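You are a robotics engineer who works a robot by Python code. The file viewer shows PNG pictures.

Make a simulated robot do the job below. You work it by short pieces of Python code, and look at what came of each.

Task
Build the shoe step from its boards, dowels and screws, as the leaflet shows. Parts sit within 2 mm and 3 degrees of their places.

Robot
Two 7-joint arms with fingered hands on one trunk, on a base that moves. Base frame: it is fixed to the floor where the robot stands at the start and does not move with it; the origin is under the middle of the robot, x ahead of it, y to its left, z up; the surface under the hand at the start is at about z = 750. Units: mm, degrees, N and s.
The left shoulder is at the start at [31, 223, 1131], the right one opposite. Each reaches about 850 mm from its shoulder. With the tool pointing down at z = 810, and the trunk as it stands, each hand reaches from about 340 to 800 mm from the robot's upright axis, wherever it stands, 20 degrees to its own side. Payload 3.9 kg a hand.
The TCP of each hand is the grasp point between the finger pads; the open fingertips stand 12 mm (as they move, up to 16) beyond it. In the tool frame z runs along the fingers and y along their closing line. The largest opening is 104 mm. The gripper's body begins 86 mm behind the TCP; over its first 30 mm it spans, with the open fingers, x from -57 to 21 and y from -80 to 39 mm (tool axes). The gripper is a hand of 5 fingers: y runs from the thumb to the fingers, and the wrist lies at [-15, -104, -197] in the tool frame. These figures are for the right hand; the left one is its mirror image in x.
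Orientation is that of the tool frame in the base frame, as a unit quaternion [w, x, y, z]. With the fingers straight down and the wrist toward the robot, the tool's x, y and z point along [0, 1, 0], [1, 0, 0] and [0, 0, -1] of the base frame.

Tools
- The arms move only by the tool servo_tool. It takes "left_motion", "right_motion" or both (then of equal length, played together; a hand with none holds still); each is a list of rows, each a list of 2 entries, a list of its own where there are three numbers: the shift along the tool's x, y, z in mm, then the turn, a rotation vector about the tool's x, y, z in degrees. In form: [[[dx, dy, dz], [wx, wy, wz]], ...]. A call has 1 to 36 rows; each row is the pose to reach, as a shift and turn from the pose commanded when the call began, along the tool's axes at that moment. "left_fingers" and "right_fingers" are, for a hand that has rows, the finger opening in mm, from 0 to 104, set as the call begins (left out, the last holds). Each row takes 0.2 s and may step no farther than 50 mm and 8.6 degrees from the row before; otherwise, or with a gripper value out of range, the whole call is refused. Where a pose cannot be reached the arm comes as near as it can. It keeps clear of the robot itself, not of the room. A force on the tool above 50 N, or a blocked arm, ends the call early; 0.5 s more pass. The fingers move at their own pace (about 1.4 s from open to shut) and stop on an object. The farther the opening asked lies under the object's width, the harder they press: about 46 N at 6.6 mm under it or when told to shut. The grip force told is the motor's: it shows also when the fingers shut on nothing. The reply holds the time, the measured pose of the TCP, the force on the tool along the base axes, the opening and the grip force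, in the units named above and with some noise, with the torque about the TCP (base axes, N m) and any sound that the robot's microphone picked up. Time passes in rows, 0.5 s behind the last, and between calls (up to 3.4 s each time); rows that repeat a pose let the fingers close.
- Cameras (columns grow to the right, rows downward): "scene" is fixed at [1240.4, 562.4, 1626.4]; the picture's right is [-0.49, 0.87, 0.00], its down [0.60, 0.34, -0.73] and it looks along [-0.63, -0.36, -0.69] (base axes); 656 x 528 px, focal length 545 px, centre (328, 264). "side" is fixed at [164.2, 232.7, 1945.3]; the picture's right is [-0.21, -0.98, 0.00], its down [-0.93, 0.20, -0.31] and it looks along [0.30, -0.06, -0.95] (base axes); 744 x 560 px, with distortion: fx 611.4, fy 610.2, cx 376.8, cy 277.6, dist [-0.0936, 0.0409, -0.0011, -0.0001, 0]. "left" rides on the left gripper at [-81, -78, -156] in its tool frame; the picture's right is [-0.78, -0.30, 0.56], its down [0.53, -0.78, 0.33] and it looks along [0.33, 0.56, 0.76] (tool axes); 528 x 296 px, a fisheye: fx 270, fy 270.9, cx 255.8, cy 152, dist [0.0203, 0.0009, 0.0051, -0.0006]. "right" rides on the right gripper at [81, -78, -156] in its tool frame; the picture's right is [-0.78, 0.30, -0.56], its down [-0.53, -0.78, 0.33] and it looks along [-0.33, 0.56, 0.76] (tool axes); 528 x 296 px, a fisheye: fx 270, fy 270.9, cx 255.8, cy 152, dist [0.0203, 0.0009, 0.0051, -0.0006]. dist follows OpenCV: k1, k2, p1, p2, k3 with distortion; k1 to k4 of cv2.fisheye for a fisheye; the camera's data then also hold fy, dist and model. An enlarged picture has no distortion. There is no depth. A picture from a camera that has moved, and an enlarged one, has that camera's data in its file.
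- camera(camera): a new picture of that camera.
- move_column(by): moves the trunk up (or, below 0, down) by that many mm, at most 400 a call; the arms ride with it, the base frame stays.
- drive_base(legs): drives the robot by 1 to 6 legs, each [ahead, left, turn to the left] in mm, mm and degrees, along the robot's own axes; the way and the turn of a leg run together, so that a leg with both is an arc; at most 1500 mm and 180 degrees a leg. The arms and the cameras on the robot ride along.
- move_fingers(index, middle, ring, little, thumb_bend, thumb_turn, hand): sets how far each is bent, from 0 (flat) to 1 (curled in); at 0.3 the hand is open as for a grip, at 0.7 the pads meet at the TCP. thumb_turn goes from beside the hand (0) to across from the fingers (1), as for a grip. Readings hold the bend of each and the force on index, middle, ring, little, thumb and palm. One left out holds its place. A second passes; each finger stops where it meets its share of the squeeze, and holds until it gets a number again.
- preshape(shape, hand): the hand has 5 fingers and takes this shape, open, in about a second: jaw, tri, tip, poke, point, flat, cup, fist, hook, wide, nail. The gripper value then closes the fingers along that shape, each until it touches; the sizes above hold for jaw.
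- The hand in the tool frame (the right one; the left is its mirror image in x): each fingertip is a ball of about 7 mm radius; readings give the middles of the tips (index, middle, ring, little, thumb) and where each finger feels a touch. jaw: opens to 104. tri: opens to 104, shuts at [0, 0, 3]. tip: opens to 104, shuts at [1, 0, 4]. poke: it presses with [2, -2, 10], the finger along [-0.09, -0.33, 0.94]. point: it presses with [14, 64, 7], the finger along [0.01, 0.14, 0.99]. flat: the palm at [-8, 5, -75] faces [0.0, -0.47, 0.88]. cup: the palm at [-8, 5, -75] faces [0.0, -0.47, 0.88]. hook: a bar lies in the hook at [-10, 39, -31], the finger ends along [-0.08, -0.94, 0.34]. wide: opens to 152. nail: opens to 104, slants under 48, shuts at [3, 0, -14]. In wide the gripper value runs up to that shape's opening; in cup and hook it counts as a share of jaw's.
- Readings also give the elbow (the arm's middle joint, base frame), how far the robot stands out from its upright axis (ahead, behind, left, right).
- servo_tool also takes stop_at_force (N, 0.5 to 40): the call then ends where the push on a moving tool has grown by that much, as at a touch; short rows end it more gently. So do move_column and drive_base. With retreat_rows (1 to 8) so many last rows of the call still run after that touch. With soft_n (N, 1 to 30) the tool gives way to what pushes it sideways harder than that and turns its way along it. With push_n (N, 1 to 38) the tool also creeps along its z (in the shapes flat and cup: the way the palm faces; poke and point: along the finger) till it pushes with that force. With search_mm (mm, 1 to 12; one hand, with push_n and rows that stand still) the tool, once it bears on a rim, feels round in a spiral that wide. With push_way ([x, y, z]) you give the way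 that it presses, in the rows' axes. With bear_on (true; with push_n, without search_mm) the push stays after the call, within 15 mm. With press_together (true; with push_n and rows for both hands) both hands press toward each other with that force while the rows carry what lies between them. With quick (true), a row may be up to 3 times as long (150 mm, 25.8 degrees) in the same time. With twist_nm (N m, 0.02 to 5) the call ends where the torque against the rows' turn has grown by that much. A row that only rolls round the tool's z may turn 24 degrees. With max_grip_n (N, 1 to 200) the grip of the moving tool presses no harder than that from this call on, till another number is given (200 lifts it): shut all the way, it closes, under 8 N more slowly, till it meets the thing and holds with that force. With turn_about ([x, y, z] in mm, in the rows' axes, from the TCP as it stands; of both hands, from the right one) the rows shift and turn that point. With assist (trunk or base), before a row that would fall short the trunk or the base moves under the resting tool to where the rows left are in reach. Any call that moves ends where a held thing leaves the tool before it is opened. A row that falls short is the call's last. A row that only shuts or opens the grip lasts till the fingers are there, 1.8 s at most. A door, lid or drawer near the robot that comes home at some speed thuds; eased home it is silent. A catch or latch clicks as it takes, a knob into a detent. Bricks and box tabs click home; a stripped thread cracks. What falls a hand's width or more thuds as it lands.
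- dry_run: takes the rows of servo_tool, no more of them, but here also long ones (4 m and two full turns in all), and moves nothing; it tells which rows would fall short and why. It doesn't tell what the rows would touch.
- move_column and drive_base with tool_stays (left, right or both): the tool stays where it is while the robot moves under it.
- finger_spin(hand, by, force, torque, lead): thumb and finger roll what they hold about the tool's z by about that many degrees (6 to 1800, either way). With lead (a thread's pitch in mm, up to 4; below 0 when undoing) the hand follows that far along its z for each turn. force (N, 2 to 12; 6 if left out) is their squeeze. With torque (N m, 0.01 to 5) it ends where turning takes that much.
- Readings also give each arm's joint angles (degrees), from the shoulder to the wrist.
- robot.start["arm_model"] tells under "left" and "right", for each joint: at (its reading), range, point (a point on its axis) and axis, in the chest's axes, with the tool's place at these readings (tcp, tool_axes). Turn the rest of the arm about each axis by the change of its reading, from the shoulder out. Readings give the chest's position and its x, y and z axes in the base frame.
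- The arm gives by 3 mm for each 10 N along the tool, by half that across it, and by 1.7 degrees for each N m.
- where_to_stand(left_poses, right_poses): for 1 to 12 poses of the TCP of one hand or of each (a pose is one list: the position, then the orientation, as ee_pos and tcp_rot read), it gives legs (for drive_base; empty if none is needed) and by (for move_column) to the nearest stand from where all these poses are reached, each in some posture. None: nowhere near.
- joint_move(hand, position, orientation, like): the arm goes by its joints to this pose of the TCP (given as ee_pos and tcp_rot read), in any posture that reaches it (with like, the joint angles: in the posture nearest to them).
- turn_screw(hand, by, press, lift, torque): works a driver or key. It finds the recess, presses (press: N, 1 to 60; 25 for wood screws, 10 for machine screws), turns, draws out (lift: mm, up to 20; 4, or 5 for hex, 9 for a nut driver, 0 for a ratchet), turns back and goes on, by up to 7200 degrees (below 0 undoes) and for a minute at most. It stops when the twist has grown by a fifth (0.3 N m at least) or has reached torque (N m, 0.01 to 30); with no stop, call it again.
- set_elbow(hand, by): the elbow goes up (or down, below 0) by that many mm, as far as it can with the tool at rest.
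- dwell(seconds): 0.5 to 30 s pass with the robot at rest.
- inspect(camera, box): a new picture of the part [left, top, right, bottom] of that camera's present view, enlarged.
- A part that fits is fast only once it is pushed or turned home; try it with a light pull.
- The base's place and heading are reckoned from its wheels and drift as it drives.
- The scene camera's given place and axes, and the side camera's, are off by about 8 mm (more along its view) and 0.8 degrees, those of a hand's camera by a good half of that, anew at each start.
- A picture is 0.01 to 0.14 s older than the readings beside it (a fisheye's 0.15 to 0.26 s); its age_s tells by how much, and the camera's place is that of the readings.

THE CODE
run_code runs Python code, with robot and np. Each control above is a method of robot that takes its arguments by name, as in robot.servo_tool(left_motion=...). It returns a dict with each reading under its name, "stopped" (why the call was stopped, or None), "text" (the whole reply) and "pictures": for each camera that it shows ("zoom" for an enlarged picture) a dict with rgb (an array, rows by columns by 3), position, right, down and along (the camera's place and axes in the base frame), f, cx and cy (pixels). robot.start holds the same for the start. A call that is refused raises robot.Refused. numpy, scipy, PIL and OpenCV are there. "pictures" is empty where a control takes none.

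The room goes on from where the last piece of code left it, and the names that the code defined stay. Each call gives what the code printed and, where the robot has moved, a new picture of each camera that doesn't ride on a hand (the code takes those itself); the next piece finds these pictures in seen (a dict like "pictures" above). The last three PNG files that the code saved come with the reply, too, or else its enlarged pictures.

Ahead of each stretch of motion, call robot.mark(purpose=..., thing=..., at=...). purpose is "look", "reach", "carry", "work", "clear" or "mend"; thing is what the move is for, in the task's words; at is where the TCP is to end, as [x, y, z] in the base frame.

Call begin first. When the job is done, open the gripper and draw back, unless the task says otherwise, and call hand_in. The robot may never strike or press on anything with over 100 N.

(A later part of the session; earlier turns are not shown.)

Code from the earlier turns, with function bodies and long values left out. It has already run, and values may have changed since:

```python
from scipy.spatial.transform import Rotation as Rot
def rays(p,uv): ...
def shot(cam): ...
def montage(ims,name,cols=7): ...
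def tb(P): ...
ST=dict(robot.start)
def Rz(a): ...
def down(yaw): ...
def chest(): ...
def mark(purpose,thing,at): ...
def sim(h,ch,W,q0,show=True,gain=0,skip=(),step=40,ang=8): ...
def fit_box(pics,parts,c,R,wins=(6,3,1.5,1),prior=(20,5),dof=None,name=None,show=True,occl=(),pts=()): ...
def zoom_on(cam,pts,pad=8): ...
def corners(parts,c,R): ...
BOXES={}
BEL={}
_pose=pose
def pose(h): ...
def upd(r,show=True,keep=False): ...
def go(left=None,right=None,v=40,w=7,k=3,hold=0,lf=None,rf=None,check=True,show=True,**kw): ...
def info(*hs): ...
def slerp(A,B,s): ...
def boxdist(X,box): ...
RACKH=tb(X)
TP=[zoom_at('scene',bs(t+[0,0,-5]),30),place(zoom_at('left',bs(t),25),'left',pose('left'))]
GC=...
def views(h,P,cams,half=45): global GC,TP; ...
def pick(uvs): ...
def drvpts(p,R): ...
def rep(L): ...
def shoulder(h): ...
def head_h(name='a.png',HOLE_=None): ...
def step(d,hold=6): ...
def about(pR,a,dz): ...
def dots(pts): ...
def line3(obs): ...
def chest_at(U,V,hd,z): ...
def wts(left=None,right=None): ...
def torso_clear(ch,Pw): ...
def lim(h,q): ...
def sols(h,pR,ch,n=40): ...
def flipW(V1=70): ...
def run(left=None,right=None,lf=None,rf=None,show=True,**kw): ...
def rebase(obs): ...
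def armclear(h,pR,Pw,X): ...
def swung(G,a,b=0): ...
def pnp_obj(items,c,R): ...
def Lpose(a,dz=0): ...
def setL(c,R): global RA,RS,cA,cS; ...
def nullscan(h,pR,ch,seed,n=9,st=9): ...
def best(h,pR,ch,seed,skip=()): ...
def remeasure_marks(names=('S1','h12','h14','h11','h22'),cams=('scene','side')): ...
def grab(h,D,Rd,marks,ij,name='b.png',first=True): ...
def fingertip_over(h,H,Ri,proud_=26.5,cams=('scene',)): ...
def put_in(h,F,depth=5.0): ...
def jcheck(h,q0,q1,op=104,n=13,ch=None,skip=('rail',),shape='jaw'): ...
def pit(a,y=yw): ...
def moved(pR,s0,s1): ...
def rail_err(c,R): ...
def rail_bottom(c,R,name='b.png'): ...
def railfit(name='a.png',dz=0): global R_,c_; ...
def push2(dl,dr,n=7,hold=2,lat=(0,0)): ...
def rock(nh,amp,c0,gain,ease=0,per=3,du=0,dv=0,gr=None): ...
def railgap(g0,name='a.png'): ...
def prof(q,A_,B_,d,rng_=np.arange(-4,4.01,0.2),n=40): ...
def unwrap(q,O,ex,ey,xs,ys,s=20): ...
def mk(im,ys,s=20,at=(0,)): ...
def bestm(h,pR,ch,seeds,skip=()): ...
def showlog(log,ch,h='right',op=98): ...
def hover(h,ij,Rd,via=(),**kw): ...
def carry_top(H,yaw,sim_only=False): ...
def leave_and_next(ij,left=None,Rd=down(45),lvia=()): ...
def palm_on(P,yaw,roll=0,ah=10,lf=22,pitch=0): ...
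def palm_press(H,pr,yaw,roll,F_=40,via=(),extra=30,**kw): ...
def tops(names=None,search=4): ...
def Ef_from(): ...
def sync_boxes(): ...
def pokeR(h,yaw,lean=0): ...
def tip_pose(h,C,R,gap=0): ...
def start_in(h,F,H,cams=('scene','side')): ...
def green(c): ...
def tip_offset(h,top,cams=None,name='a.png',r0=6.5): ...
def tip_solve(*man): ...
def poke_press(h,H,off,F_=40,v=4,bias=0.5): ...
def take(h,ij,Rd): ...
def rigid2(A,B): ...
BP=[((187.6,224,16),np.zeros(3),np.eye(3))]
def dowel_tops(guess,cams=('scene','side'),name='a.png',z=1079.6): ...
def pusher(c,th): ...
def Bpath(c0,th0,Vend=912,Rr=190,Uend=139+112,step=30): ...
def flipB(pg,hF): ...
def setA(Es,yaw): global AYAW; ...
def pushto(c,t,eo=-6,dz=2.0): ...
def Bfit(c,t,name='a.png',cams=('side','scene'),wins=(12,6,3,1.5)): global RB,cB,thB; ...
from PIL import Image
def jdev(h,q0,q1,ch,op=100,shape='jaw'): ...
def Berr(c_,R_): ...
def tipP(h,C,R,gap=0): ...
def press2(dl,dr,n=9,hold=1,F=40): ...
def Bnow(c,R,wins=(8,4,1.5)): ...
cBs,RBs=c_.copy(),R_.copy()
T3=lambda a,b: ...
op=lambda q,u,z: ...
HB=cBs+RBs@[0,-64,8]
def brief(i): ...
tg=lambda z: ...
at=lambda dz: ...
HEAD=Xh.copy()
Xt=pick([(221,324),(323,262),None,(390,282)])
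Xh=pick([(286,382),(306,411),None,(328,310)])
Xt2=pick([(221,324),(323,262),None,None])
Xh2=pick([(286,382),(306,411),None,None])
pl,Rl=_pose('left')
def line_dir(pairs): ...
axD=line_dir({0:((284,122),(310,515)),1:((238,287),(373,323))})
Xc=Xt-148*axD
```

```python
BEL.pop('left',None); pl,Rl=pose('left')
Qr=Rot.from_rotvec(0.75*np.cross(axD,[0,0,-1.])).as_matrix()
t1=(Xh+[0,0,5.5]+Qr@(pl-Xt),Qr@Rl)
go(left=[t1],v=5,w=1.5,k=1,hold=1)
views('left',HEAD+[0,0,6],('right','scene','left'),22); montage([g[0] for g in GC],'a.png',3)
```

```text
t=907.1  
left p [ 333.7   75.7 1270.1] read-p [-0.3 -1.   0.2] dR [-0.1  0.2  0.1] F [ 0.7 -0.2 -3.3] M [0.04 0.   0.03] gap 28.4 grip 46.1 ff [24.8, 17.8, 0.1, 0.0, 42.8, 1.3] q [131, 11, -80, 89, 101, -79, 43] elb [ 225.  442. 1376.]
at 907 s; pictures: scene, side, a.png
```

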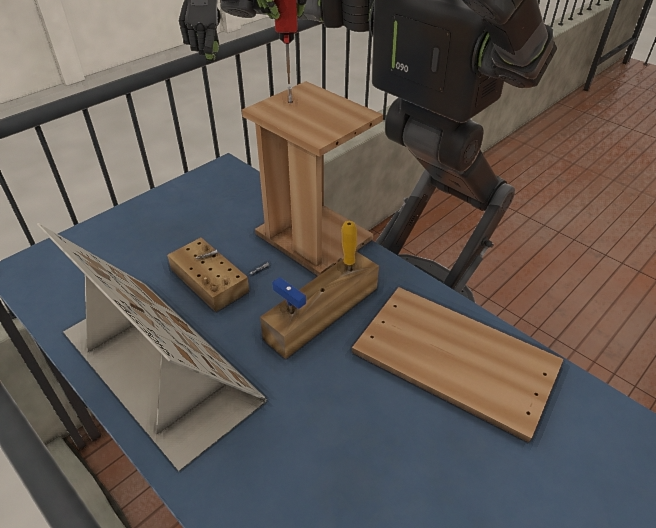

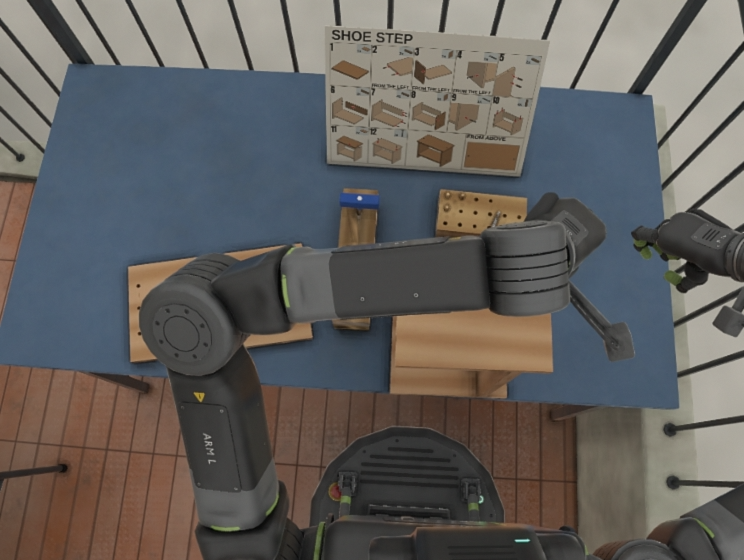

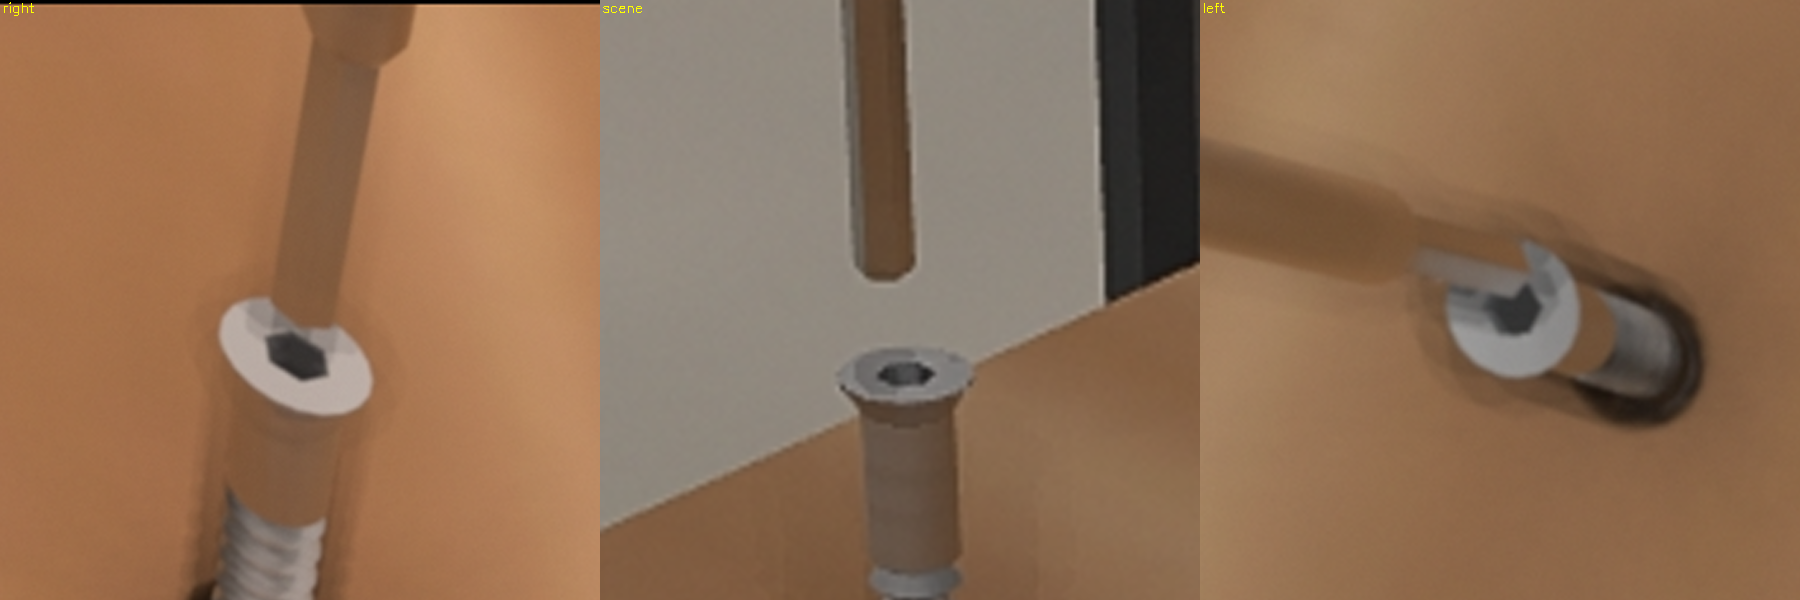

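```python
Xt=pick([(303,312),(285,270),(310,270)]); Xh=pick([(297,357),(306,374),(314,312)]); print((Xt-Xh).round(2))
```

```text
[ 331.59   69.53 1123.71] [0.13, 0.17, 0.05]
[ 332.65   72.46 1116.93] [0.25, 0.24, 0.18]
[-1.06 -2.93  6.78]
at 907 s; pictures: none, as the robot has not moved
```

```python
pl,Rl=pose('left'); go(left=[(pl+[1.0,2.7,-1.5],Rl)],v=4,k=1,hold=1)
views('left',HEAD+[0,0,6],('right','scene','left'),22); montage([g[0] for g in GC],'a.png',3)
```

```text
t=908.0  
left p [ 334.7   78.4 1268.6] read-p [-1.2 -1.3  0.9] dR [-0.   0.  -0.1] F [ 0.5 -0.5 -3.8] M [ 0.   -0.01  0.01] gap 27.3 grip 46.2 ff [26.9, 14.6, 0.0, 0.1, 41.8, 1.2] q [130, 11, -80, 89, 101, -79, 42] elb [ 224.  443. 1376.]
at 908 s; pictures: scene, side, a.png
```

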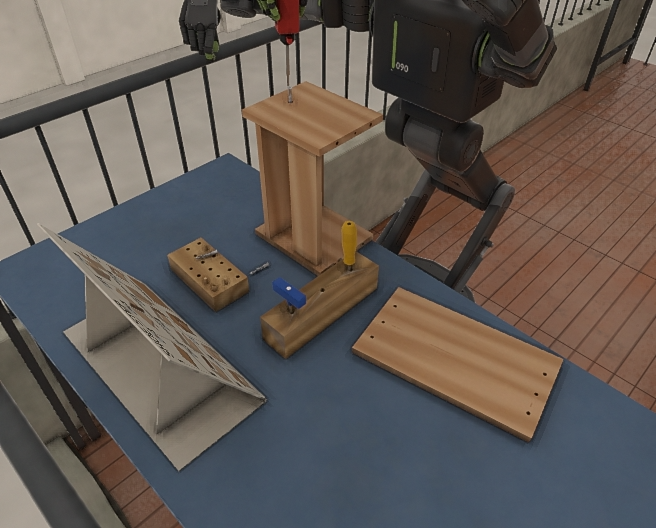

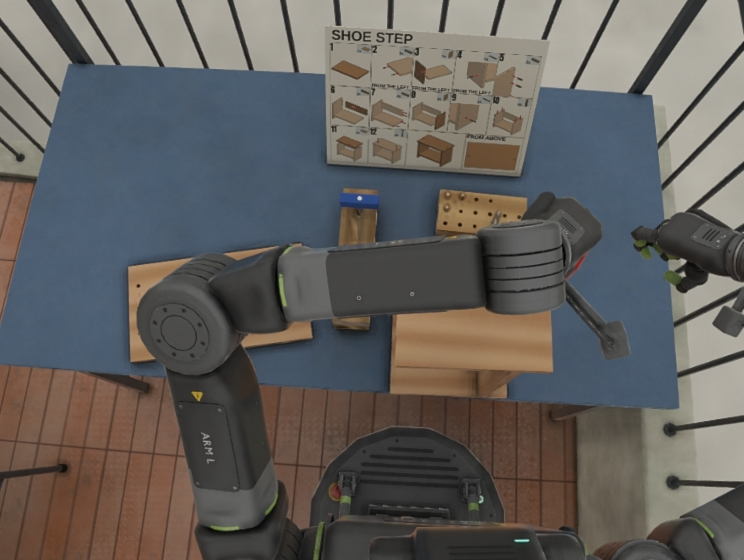

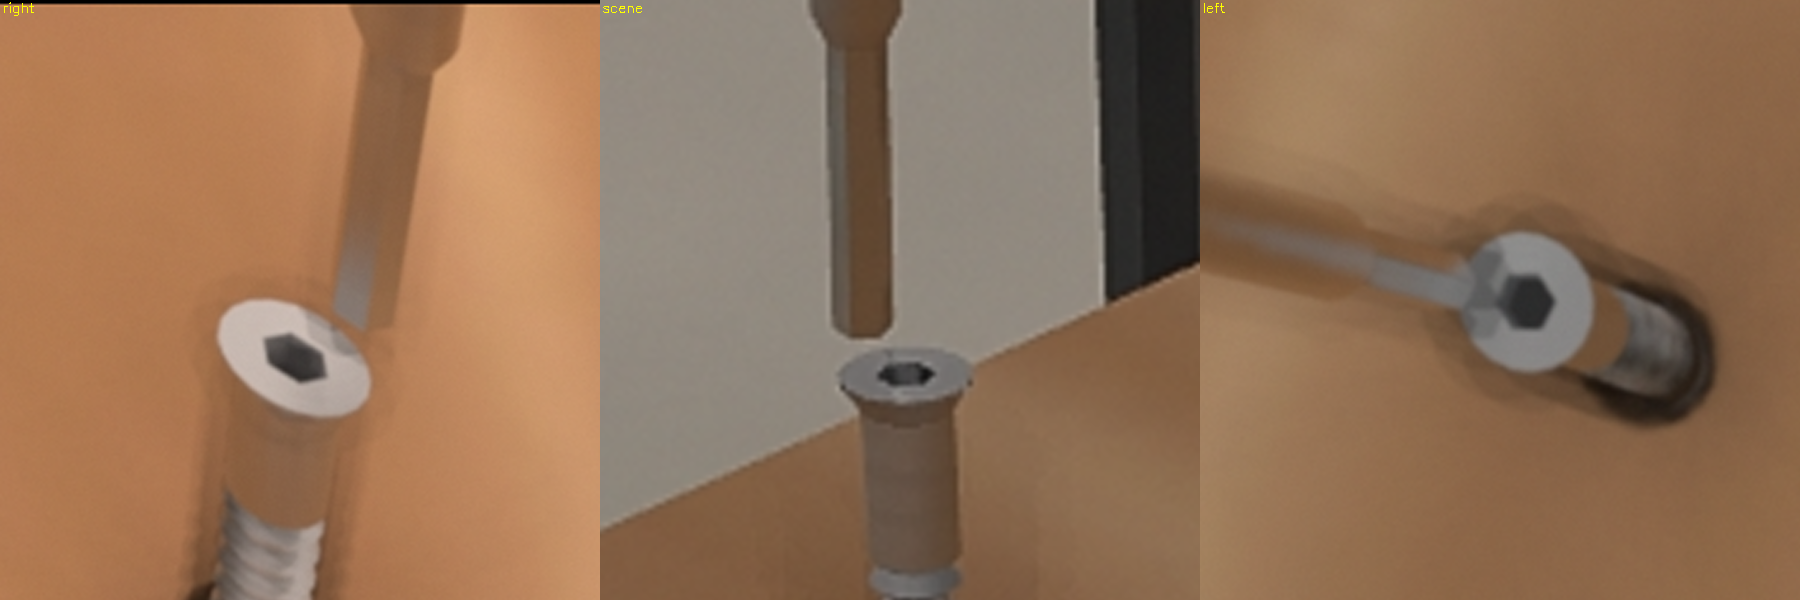

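```python
Xt=pick([(362,316),(262,328),(262,292)]); Xh=pick([(296,358),(306,374),(328,302)]); print((Xt-Xh).round(2)); print(ST['left_fingertips'])
pl,Rl=_pose('left'); print('TIP',(Rl.T@(Xt-Xh+HEAD-pl)).round(1))
axD=line_dir({0:((398,50),(362,316)),1:((256,40),(262,328)),2:((0,222),(262,290))}); print(np.degrees(axD[:2]).round(1),(Rl.T@axD).round(3))
qa=shot('left'); Image.fromarray(qa['rgb']).resize((1056,592)).save('b.png')
views('left',pl+[0,0,-10],('scene','side'),90); montage([g[0] for g in GC],'a.png',2)
```

```text
[ 335.95   72.26 1121.55] [0.54, 0.26, 0.74]
[ 332.21   71.77 1116.86] [0.35, 0.37, 0.38]
[3.74 0.49 4.69]
[[-5.4, 25.5, 4.5], [11.7, 23.3, 4.0], [28.2, 19.7, -1.0], [43.2, 21.2, -12.2], [-8.6, -24.3, 3.6]]
TIP [ -7.5   2.5 148.3]
[ 1.5 -0.6] [-0.03  0.01  1.  ]
at 908 s; pictures: b.png, a.png
```

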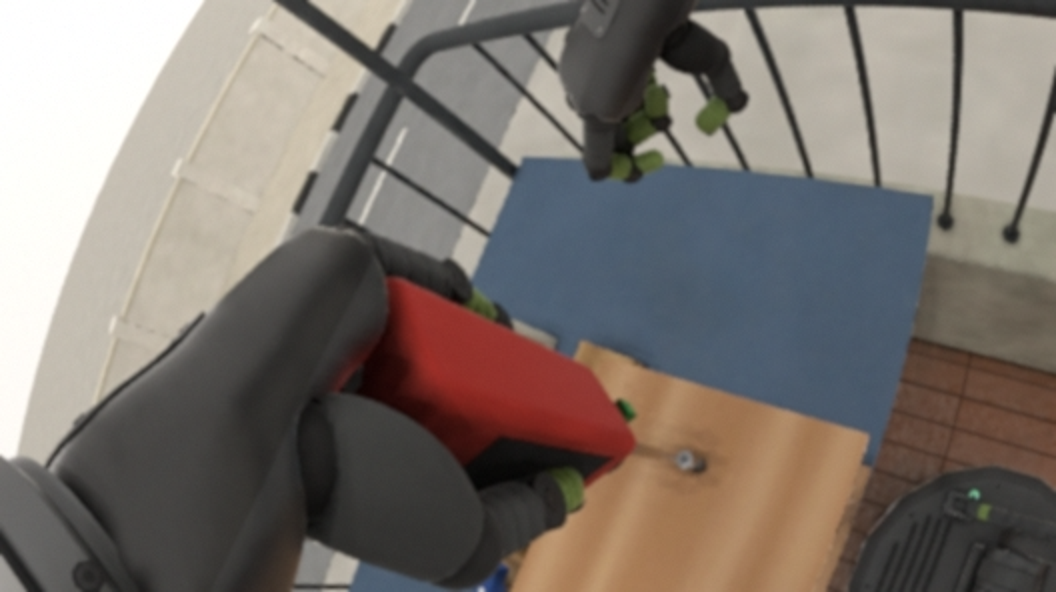

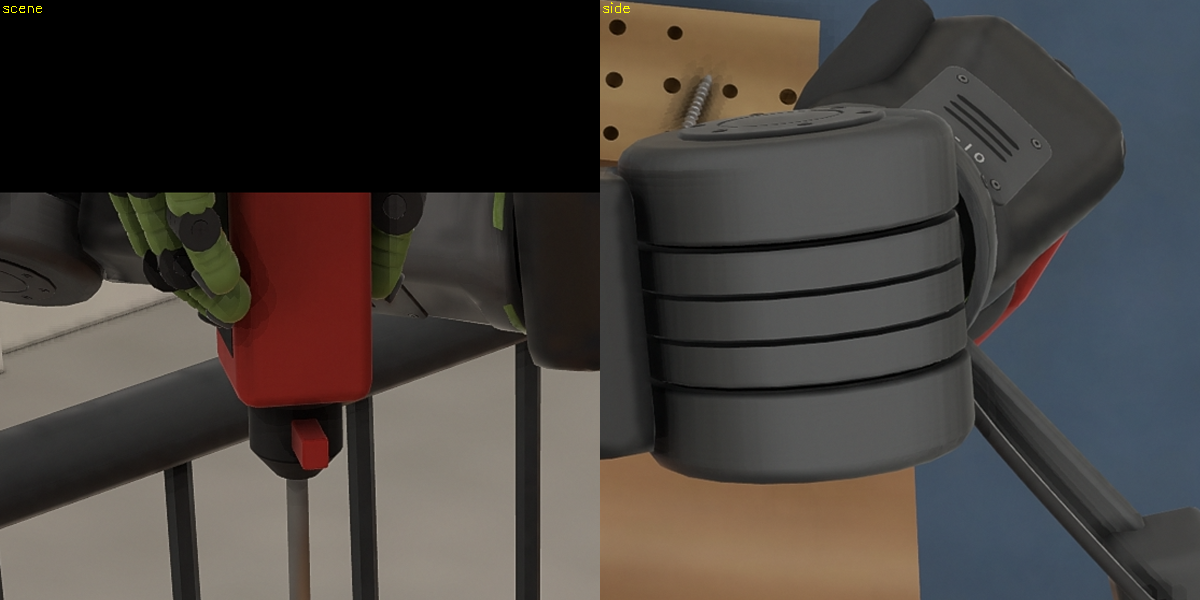

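```python
pl,Rl=pose('left'); go(left=[(pl+[-3.7,-0.5,0.5],Rl)],v=4,k=1,hold=1); print(ST['left_fingertips'])
views('left',HEAD+[0,0,6],('right','scene','left'),22); montage([g[0] for g in GC],'a.png',3)
```

```text
t=908.7  
left p [ 331.    77.9 1269.1] read-p [ 0.8 -0.2  1. ] dR [-0.   0.  -0.1] F [ 0.4 -0.8 -2.6] M [ 0.05 -0.02  0.  ] gap 27.4 grip 46.2 ff [25.6, 17.8, 0.0, 0.0, 43.5, 1.1] q [130, 11, -80, 90, 101, -79, 43] elb [ 224.  442. 1374.]
[[-5.4, 25.5, 4.5], [10.2, 23.9, 3.7], [28.2, 19.7, -1.0], [43.2, 21.2, -12.2], [-4.9, -24.2, 2.7]]
at 909 s; pictures: scene, side, a.png
```

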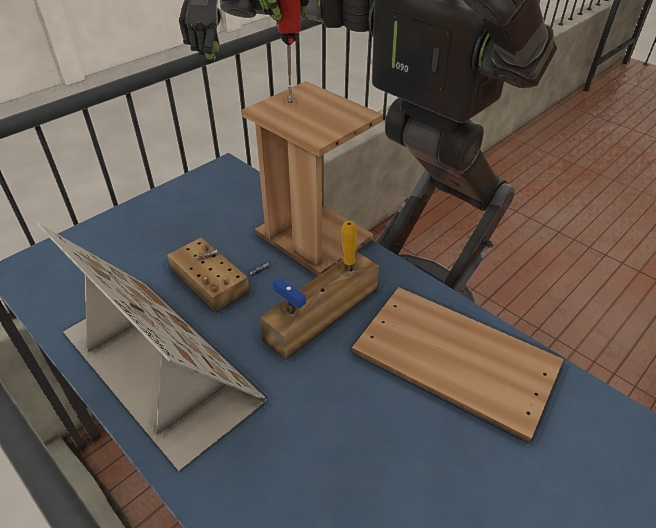

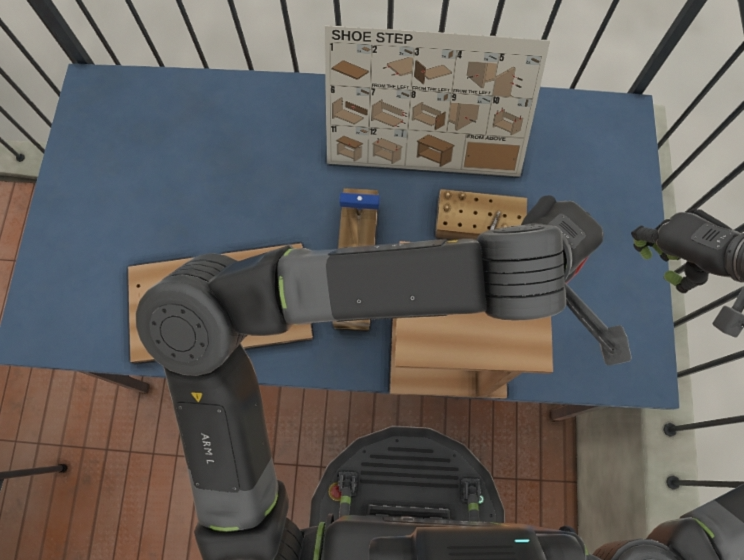

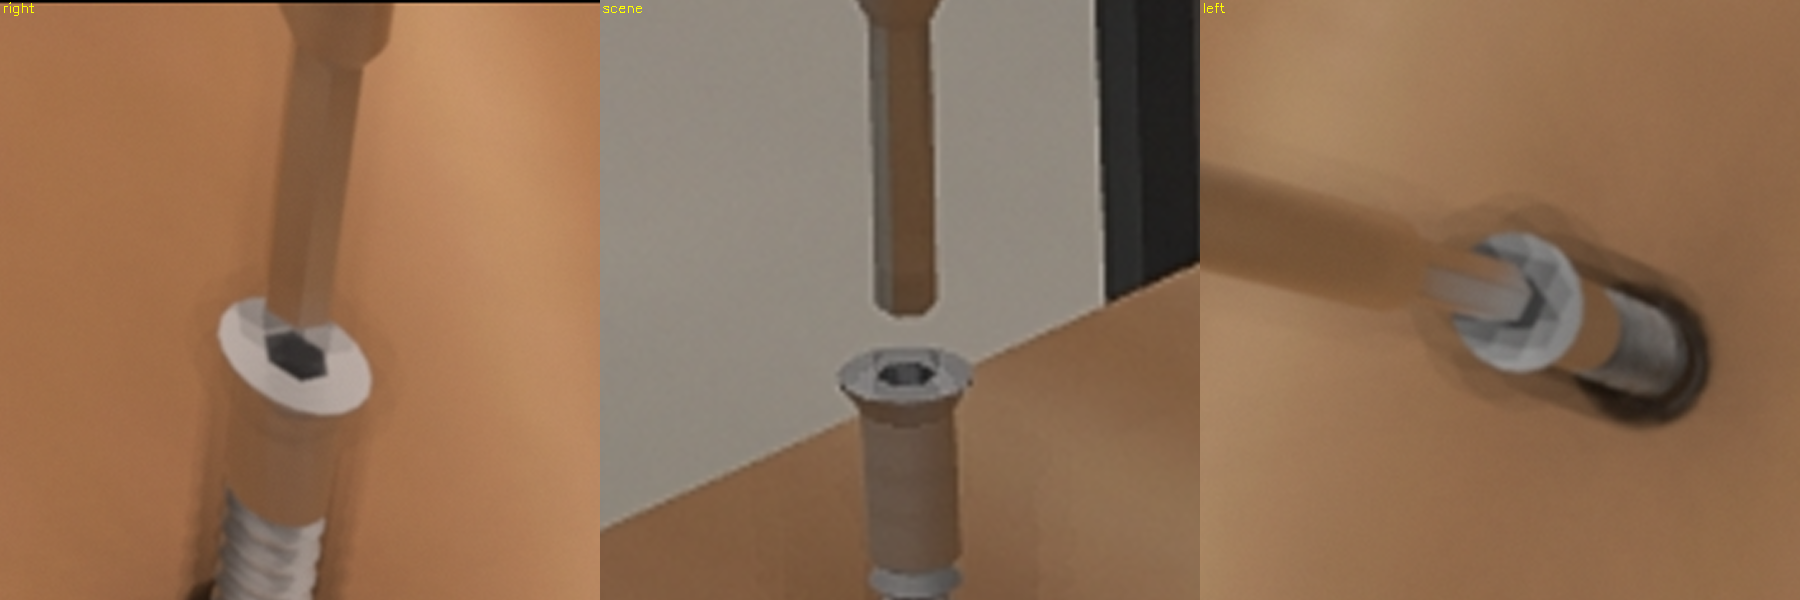

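```python
Xt=pick([(297,320),(305,307),(305,288)]); Xh=pick([(297,357),(306,374),(316,303)]); print((Xt-Xh).round(2))
assert np.linalg.norm((Xt-Xh)[:2])<1.9
pl,Rl=pose('left'); mark('work','screw',pl-[0,0,38])
r=upd(robot.turn_screw(hand='left',by=7200,press=37,lift=5)); print([l for l in r['text'].split('\n') if 'turned' in l or 'stopped' in l]); info('left'); print(ST['left_fingertips'])
HOLE=HB.copy(); Image.fromarray(head_h()).save('a.png')
views('left',HB+[0,0,8],('right','scene','left'),30); montage([g[0] for g in GC],'b.png',3)
```

```text
[ 331.87   71.18 1121.52] [0.24, 0.62, 0.52]
[ 332.61   72.09 1117.  ] [0.04, 0.43, 0.4]
[-0.74 -0.92  4.52]
t=932.5 STOPPED: the twist has grown {'heard': 'click', 'turned': 0.0}
['turned: 0.0', 'stopped: the twist has grown']
left p [ 326.8   72.2 1230.1] read-p [0. 0. 0.] dR [0. 0. 0.] F [-0.9  0.5 -6.2] M [0.03 0.1  0.52] gap 27.2 grip 46.2 ff [46.8, 12.2, 0.1, 0.0, 60.4, 5.5] q [129, 10, -81, 96, 94, -80, 54] elb [ 231.  433. 1367.]
[[-4.5, 27.1, 3.6], [10.8, 19.1, 3.3], [28.2, 19.7, -1.0], [43.2, 21.2, -12.2], [-17.8, -23.0, 0.7]]
at 933 s; pictures: scene, side, a.png, b.png
```

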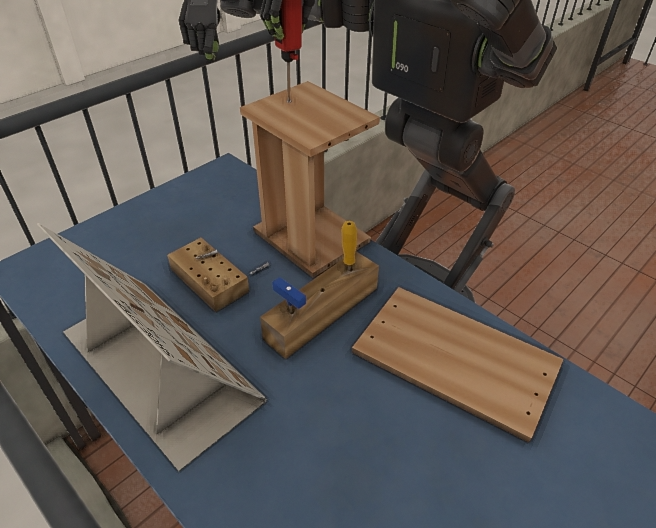

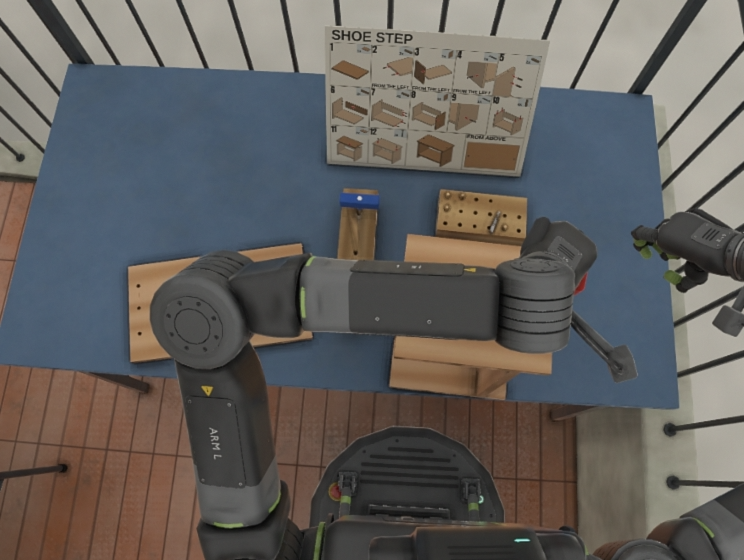

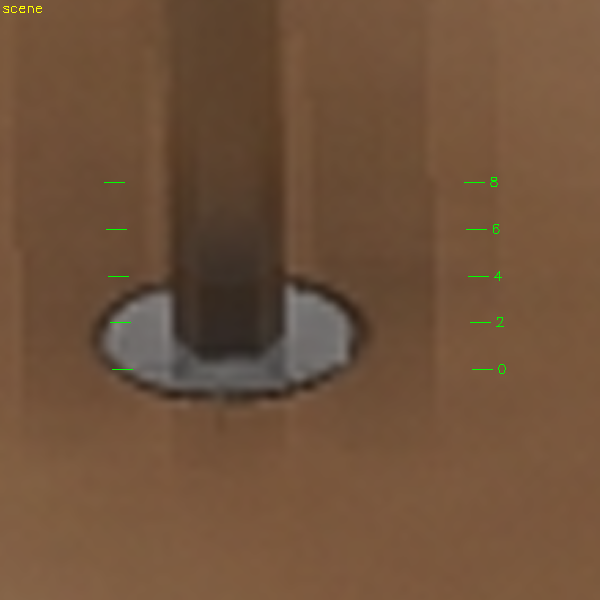

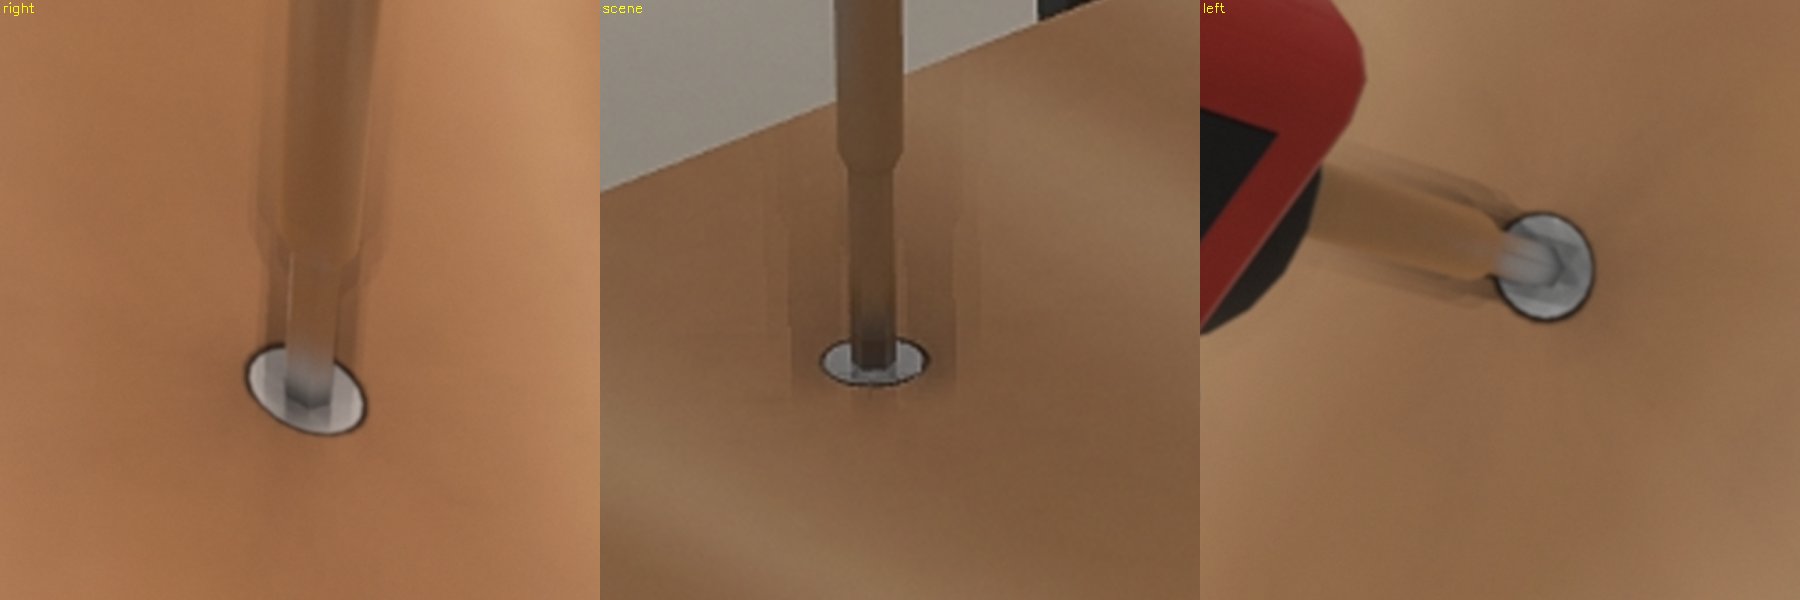

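```python
pl,Rl=pose('left'); print('hand yaw',np.degrees(np.arctan2(Rl[1,1],Rl[0,1])).round(1))
Xb=pick([(308,390),(275,362),(345,267)])
rotz=lambda a,dz:(Xb+Rz(a)@(pl-Xb)+[0,0,dz],Rz(a)@Rl)
mark('clear','screw',pl+[0,0,30])
run(left=[rotz(3,0),rotz(6,0),rotz(9,0.5),rotz(10,3),rotz(10,8),rotz(10,16),rotz(10,28)]); print(ST['left_fingertips'])
c_,R_=fit_box([zoom_on(k,corners(BP,cBs+[6,-2,0],Rz(-5)@RBs)) for k in('side','scene')],BP,cBs+[6,-2,0],Rz(-5)@RBs,name='a.png',wins=(14,8,4,1.5),prior=(20,8))
views('left',Xb+[0,0,35],('right','scene','left'),60); montage([g[0] for g in GC],'b.png',3)
```

```text
hand yaw -36.5
[ 333.61   69.31 1085.63] [0.22, 0.28, 0.17]
t=934.3  
left p [ 325.2   70.9 1259.6] read-p [0. 0. 0.] dR [0. 0. 0.] F [ 0.5 -0.3 -2.8] M [ 0.03 -0.    0.01] gap 27.6 grip 45.7 ff [38.7, 13.3, 0.0, 0.0, 52.4, 4.9] q [133, 7, -81, 91, 95, -86, 60] elb [ 219.  419. 1385.]
[[-5.0, 27.0, 3.4], [11.3, 19.4, 2.8], [28.2, 19.7, -1.0], [43.2, 21.2, -12.2], [-16.4, -22.7, 0.9]]
fit c [ 336.76  133.04 1077.71] axes [[0.9986, -0.0521, 0.0013], [0.0521, 0.9986, 0.0015], [-0.0014, -0.0014, 1.0]] n/med [(136, 0.04), (264, 0.06)]
at 934 s; pictures: scene, side, a.png, b.png
```

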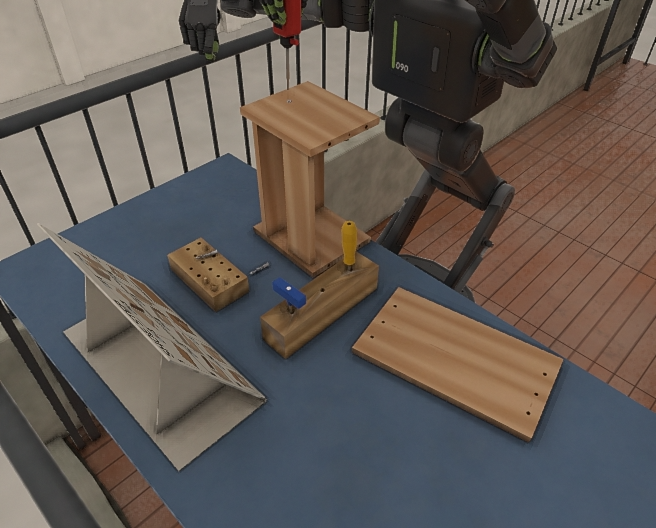

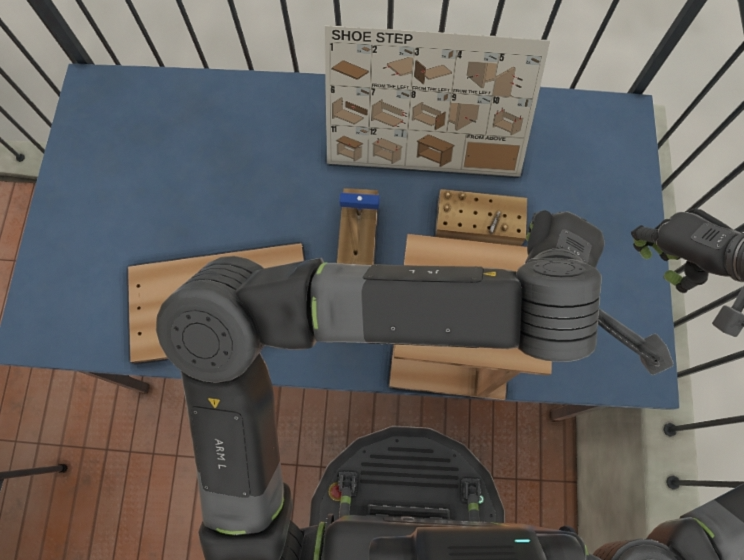

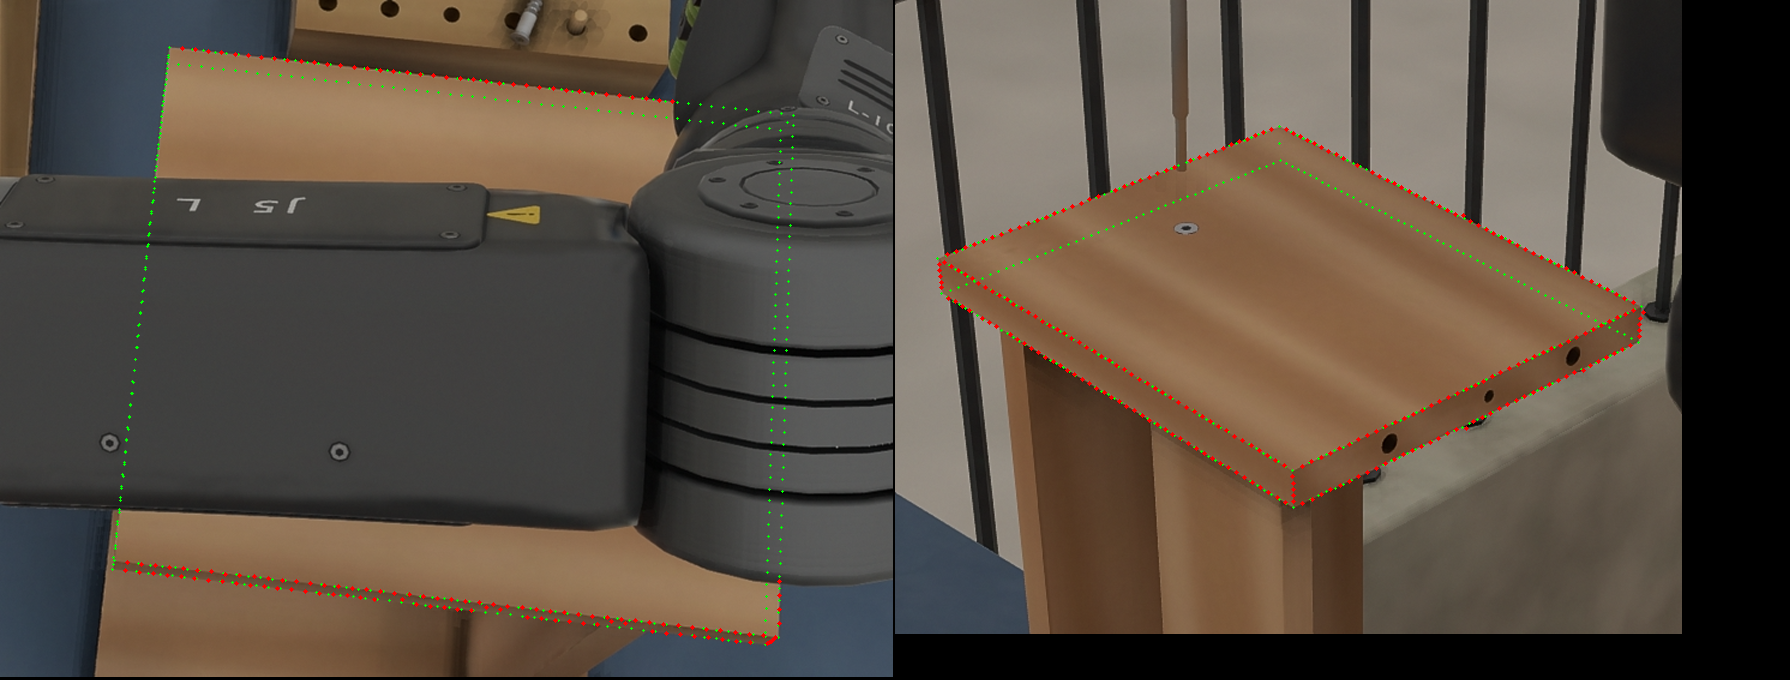

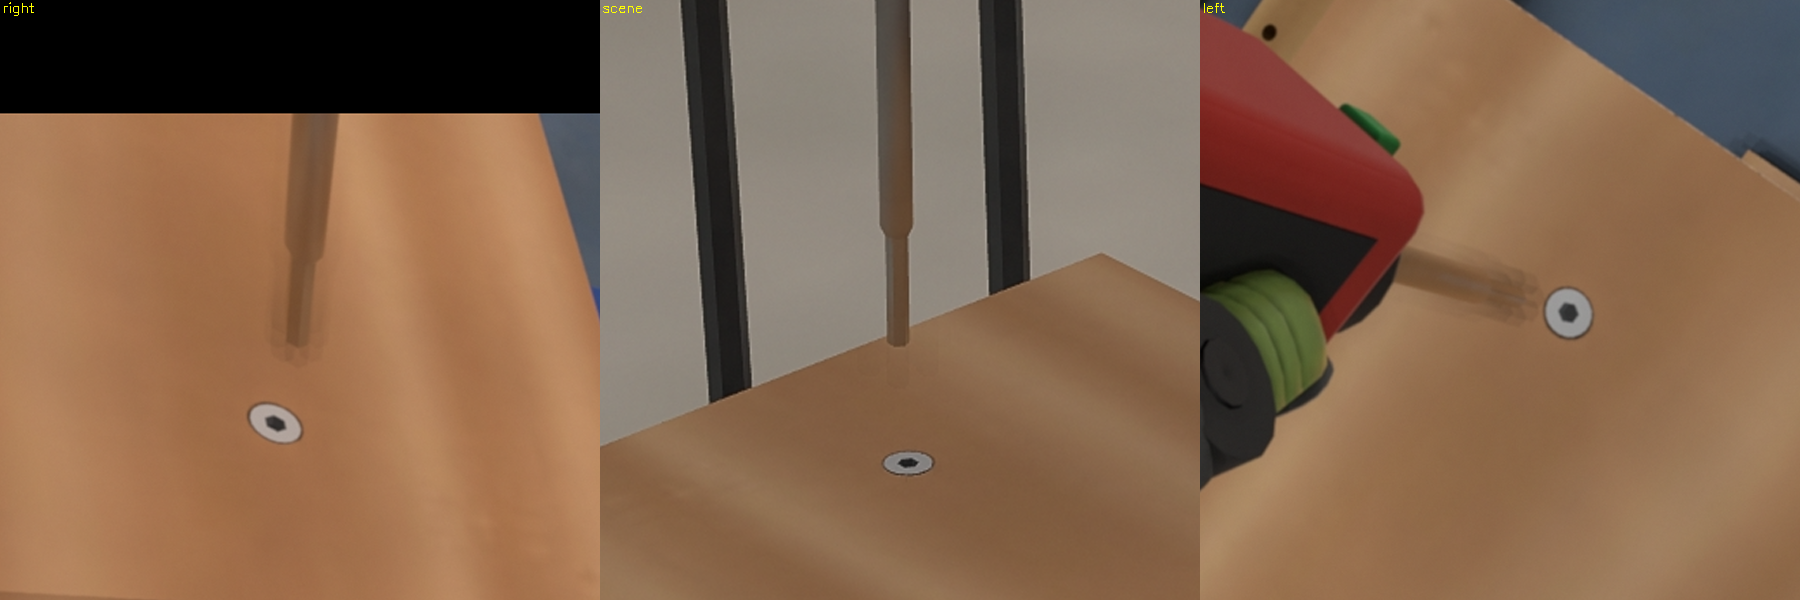

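```python
cBs,RBs=c_.copy(),R_.copy(); setA((cBs+RBs@[0,-64,0])[:2],np.degrees(np.arctan2(RBs[1,0],RBs[0,0]))); BOXES['B']=((187.6,224,16),cBs,RBs)
Xt=pick([(297,343),(298,343),None]); axD=line_dir({0:((316,114),(297,343)),1:((293,0),(298,343))})
pl,Rl=_pose('left'); TIP=Rl.T@(Xt-pl); AXH=Rl.T@axD; print(TIP.round(1),AXH.round(3))
def drv_pose(yaw,tip,frac=1.0):
    R=down(yaw); a=R@AXH; R=Rot.from_rotvec(frac*np.cross(a,[0,0,-1.])).as_matrix()@R; return np.array(tip,float)-R@TIP,R
t1=drv_pose(-42,RACKH+[0,0,9])
Wl=[(pl+[40,70,15],slerp(Rl,t1[1],0.3)),(np.array([455,270,1255.]),slerp(Rl,t1[1],0.9)),(t1[0]+[-2,-3,150],t1[1]),(t1[0]+[0,0,40],t1[1]),t1]
ql,log=sim('left',chest(),[(pl,Rl)]+Wl,np.array(ST['left_joint angles']),skip=('drv',))
print([int(boxdist((l[0]+l[1]@TIP)[None],BOXES['B']).min()) for l in log])
mark('carry','electric driver',drv_pose(-42,RACKH+[0,0,-63])[0])
go(left=Wl,v=38)
views('left',RACKH+[0,0,10],('scene','side','left'),25); montage([g[0] for g in GC],'a.png',3)
```

```text
[ 333.76   67.98 1110.96] [0.29, 0.29]
[ -9.3   4.4 148.6] [-0.01  0.02  1.  ]
  [ 365.  141. 1275.] [129  18 -79  91  97 -85  46] err 0.0 elbow [ 224.  480. 1364.] clear (218, 'hand', 'B')
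  [ 455.  270. 1255.] [119  32 -78  81 101 -83  14] err 0.0 elbow [ 226.  556. 1305.] clear (212, 'hand', 'B')
  [ 498.  335. 1128.] [105  42 -81  87  96 -72   4] err 0.0 elbow [ 219.  605. 1231.] clear (134, 'hand', 'B')
  [ 500.  338. 1018.] [ 95  46 -86  93  89 -60   5] err 0.0 elbow [ 213.  620. 1184.] clear (89, 'hand', 'B')
  [500. 338. 978.] [ 91  46 -87  93  86 -56   6] err 0.0 elbow [ 212.  621. 1167.] clear (75, 'cam', 'B')
[30, 35, 40, 35, 30, 25, 34, 47, 72, 104, 138, 166, 196, 228, 264]
t=938.8  
left p [500.3 338.  978. ] read-p [2.3 1.6 2.5] dR [ 0.2  0.1 -0. ] F [ 0.2 -0.1 -2.8] M [ 0.03 -0.02  0.03] gap 27.5 grip 46.3 ff [37.2, 11.2, 0.0, 0.0, 48.1, 4.5] q [92, 46, -87, 93, 86, -57, 5] elb [ 214.  621. 1165.]
at 939 s; pictures: scene, side, a.png
```

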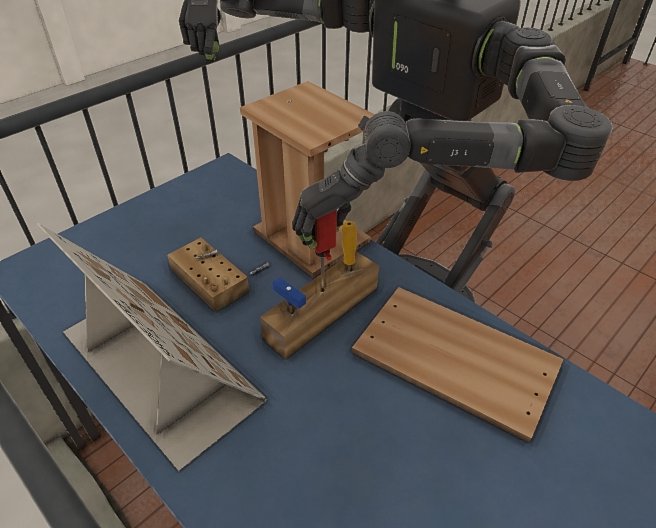

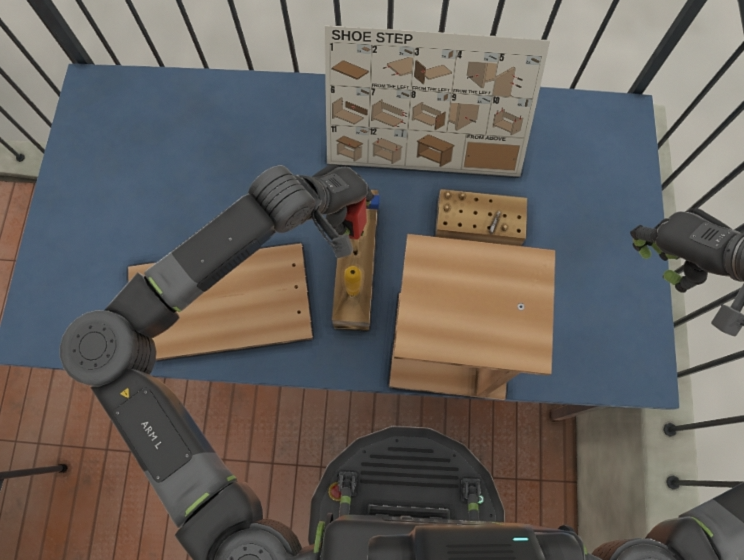

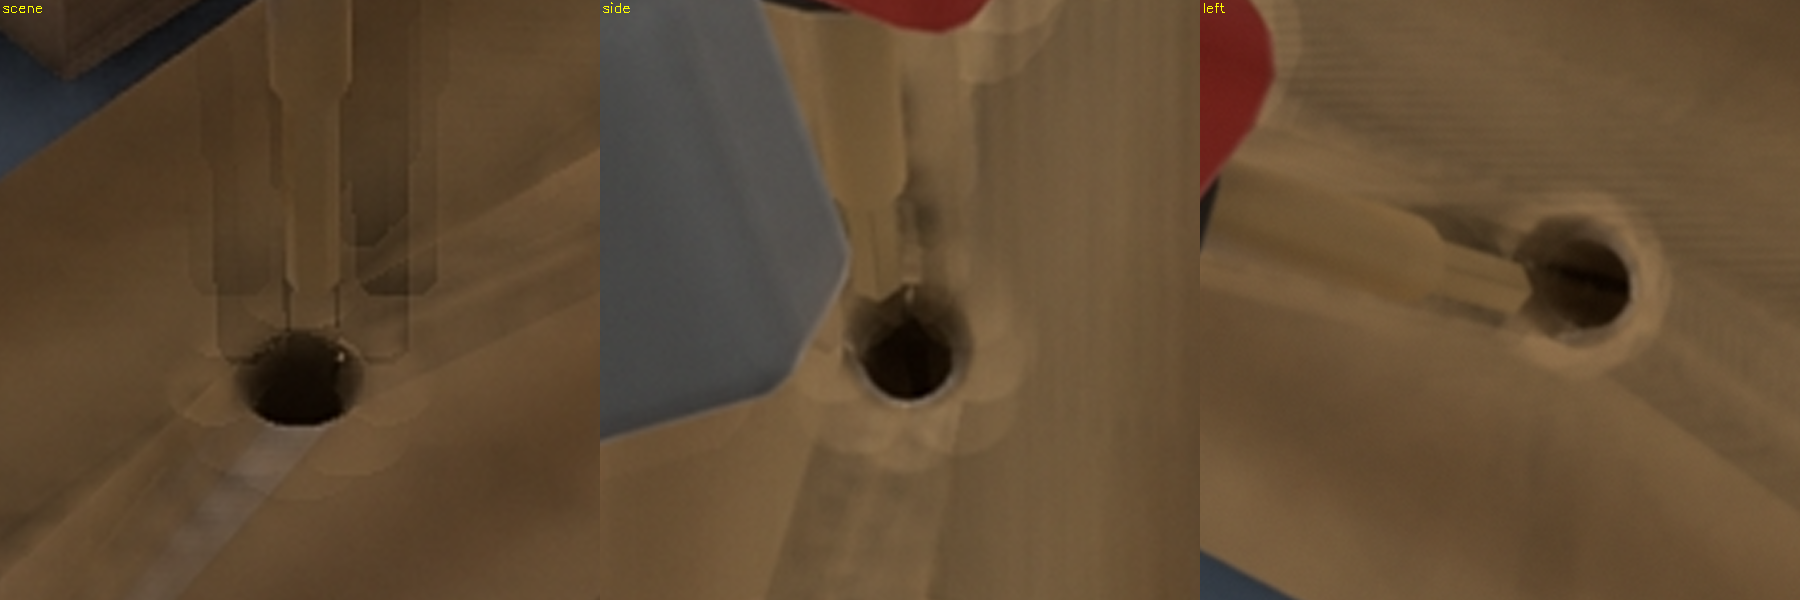

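```python
Xt=pick([(313,280),(278,278),(305,287)]); Xo=pick([(300,377),(309,343),(373,280)]); d=Xo-Xt; print(d.round(1))
assert np.linalg.norm(d[:2])<5
BEL.pop('left',None); pl,Rl=pose('left')
go(left=[(pl+[d[0],d[1],d[2]+3],Rl),(pl+[d[0],d[1],d[2]-22],Rl),(pl+[d[0],d[1],d[2]-70],Rl)],v=6,k=1,stop_at_force=3.5)
```

```text
[495.99 331.41 833.03] [0.6, 1.59, 1.86]
[495.32 329.16 819.36] [0.61, 1.63, 1.91]
[ -0.7  -2.2 -13.7]
t=942.7 STOPPED: stopped in row 14 (left hand): the force on the tool changed by as much as was asked; the commanded pose now lies on the row's line, as far along as the tool got {'stopped in row 14 (left hand)': "the force on the tool changed by as much as was asked; the commanded pose now lies on the row's line, as far along as the tool got"}
left p [500.9 337.5 903.1] read-p [-0.  0. -0.] dR [-0.  0.  0.] F [ 0.6  1.3 -2.4] M [ 0.13 -0.12  0.01] gap 27.2 grip 46.3 ff [36.6, 11.8, 0.0, 0.1, 48.1, 4.2] q [85, 45, -91, 92, 80, -48, 6] elb [ 213.  619. 1137.]
at 943 s; pictures: scene, side
```

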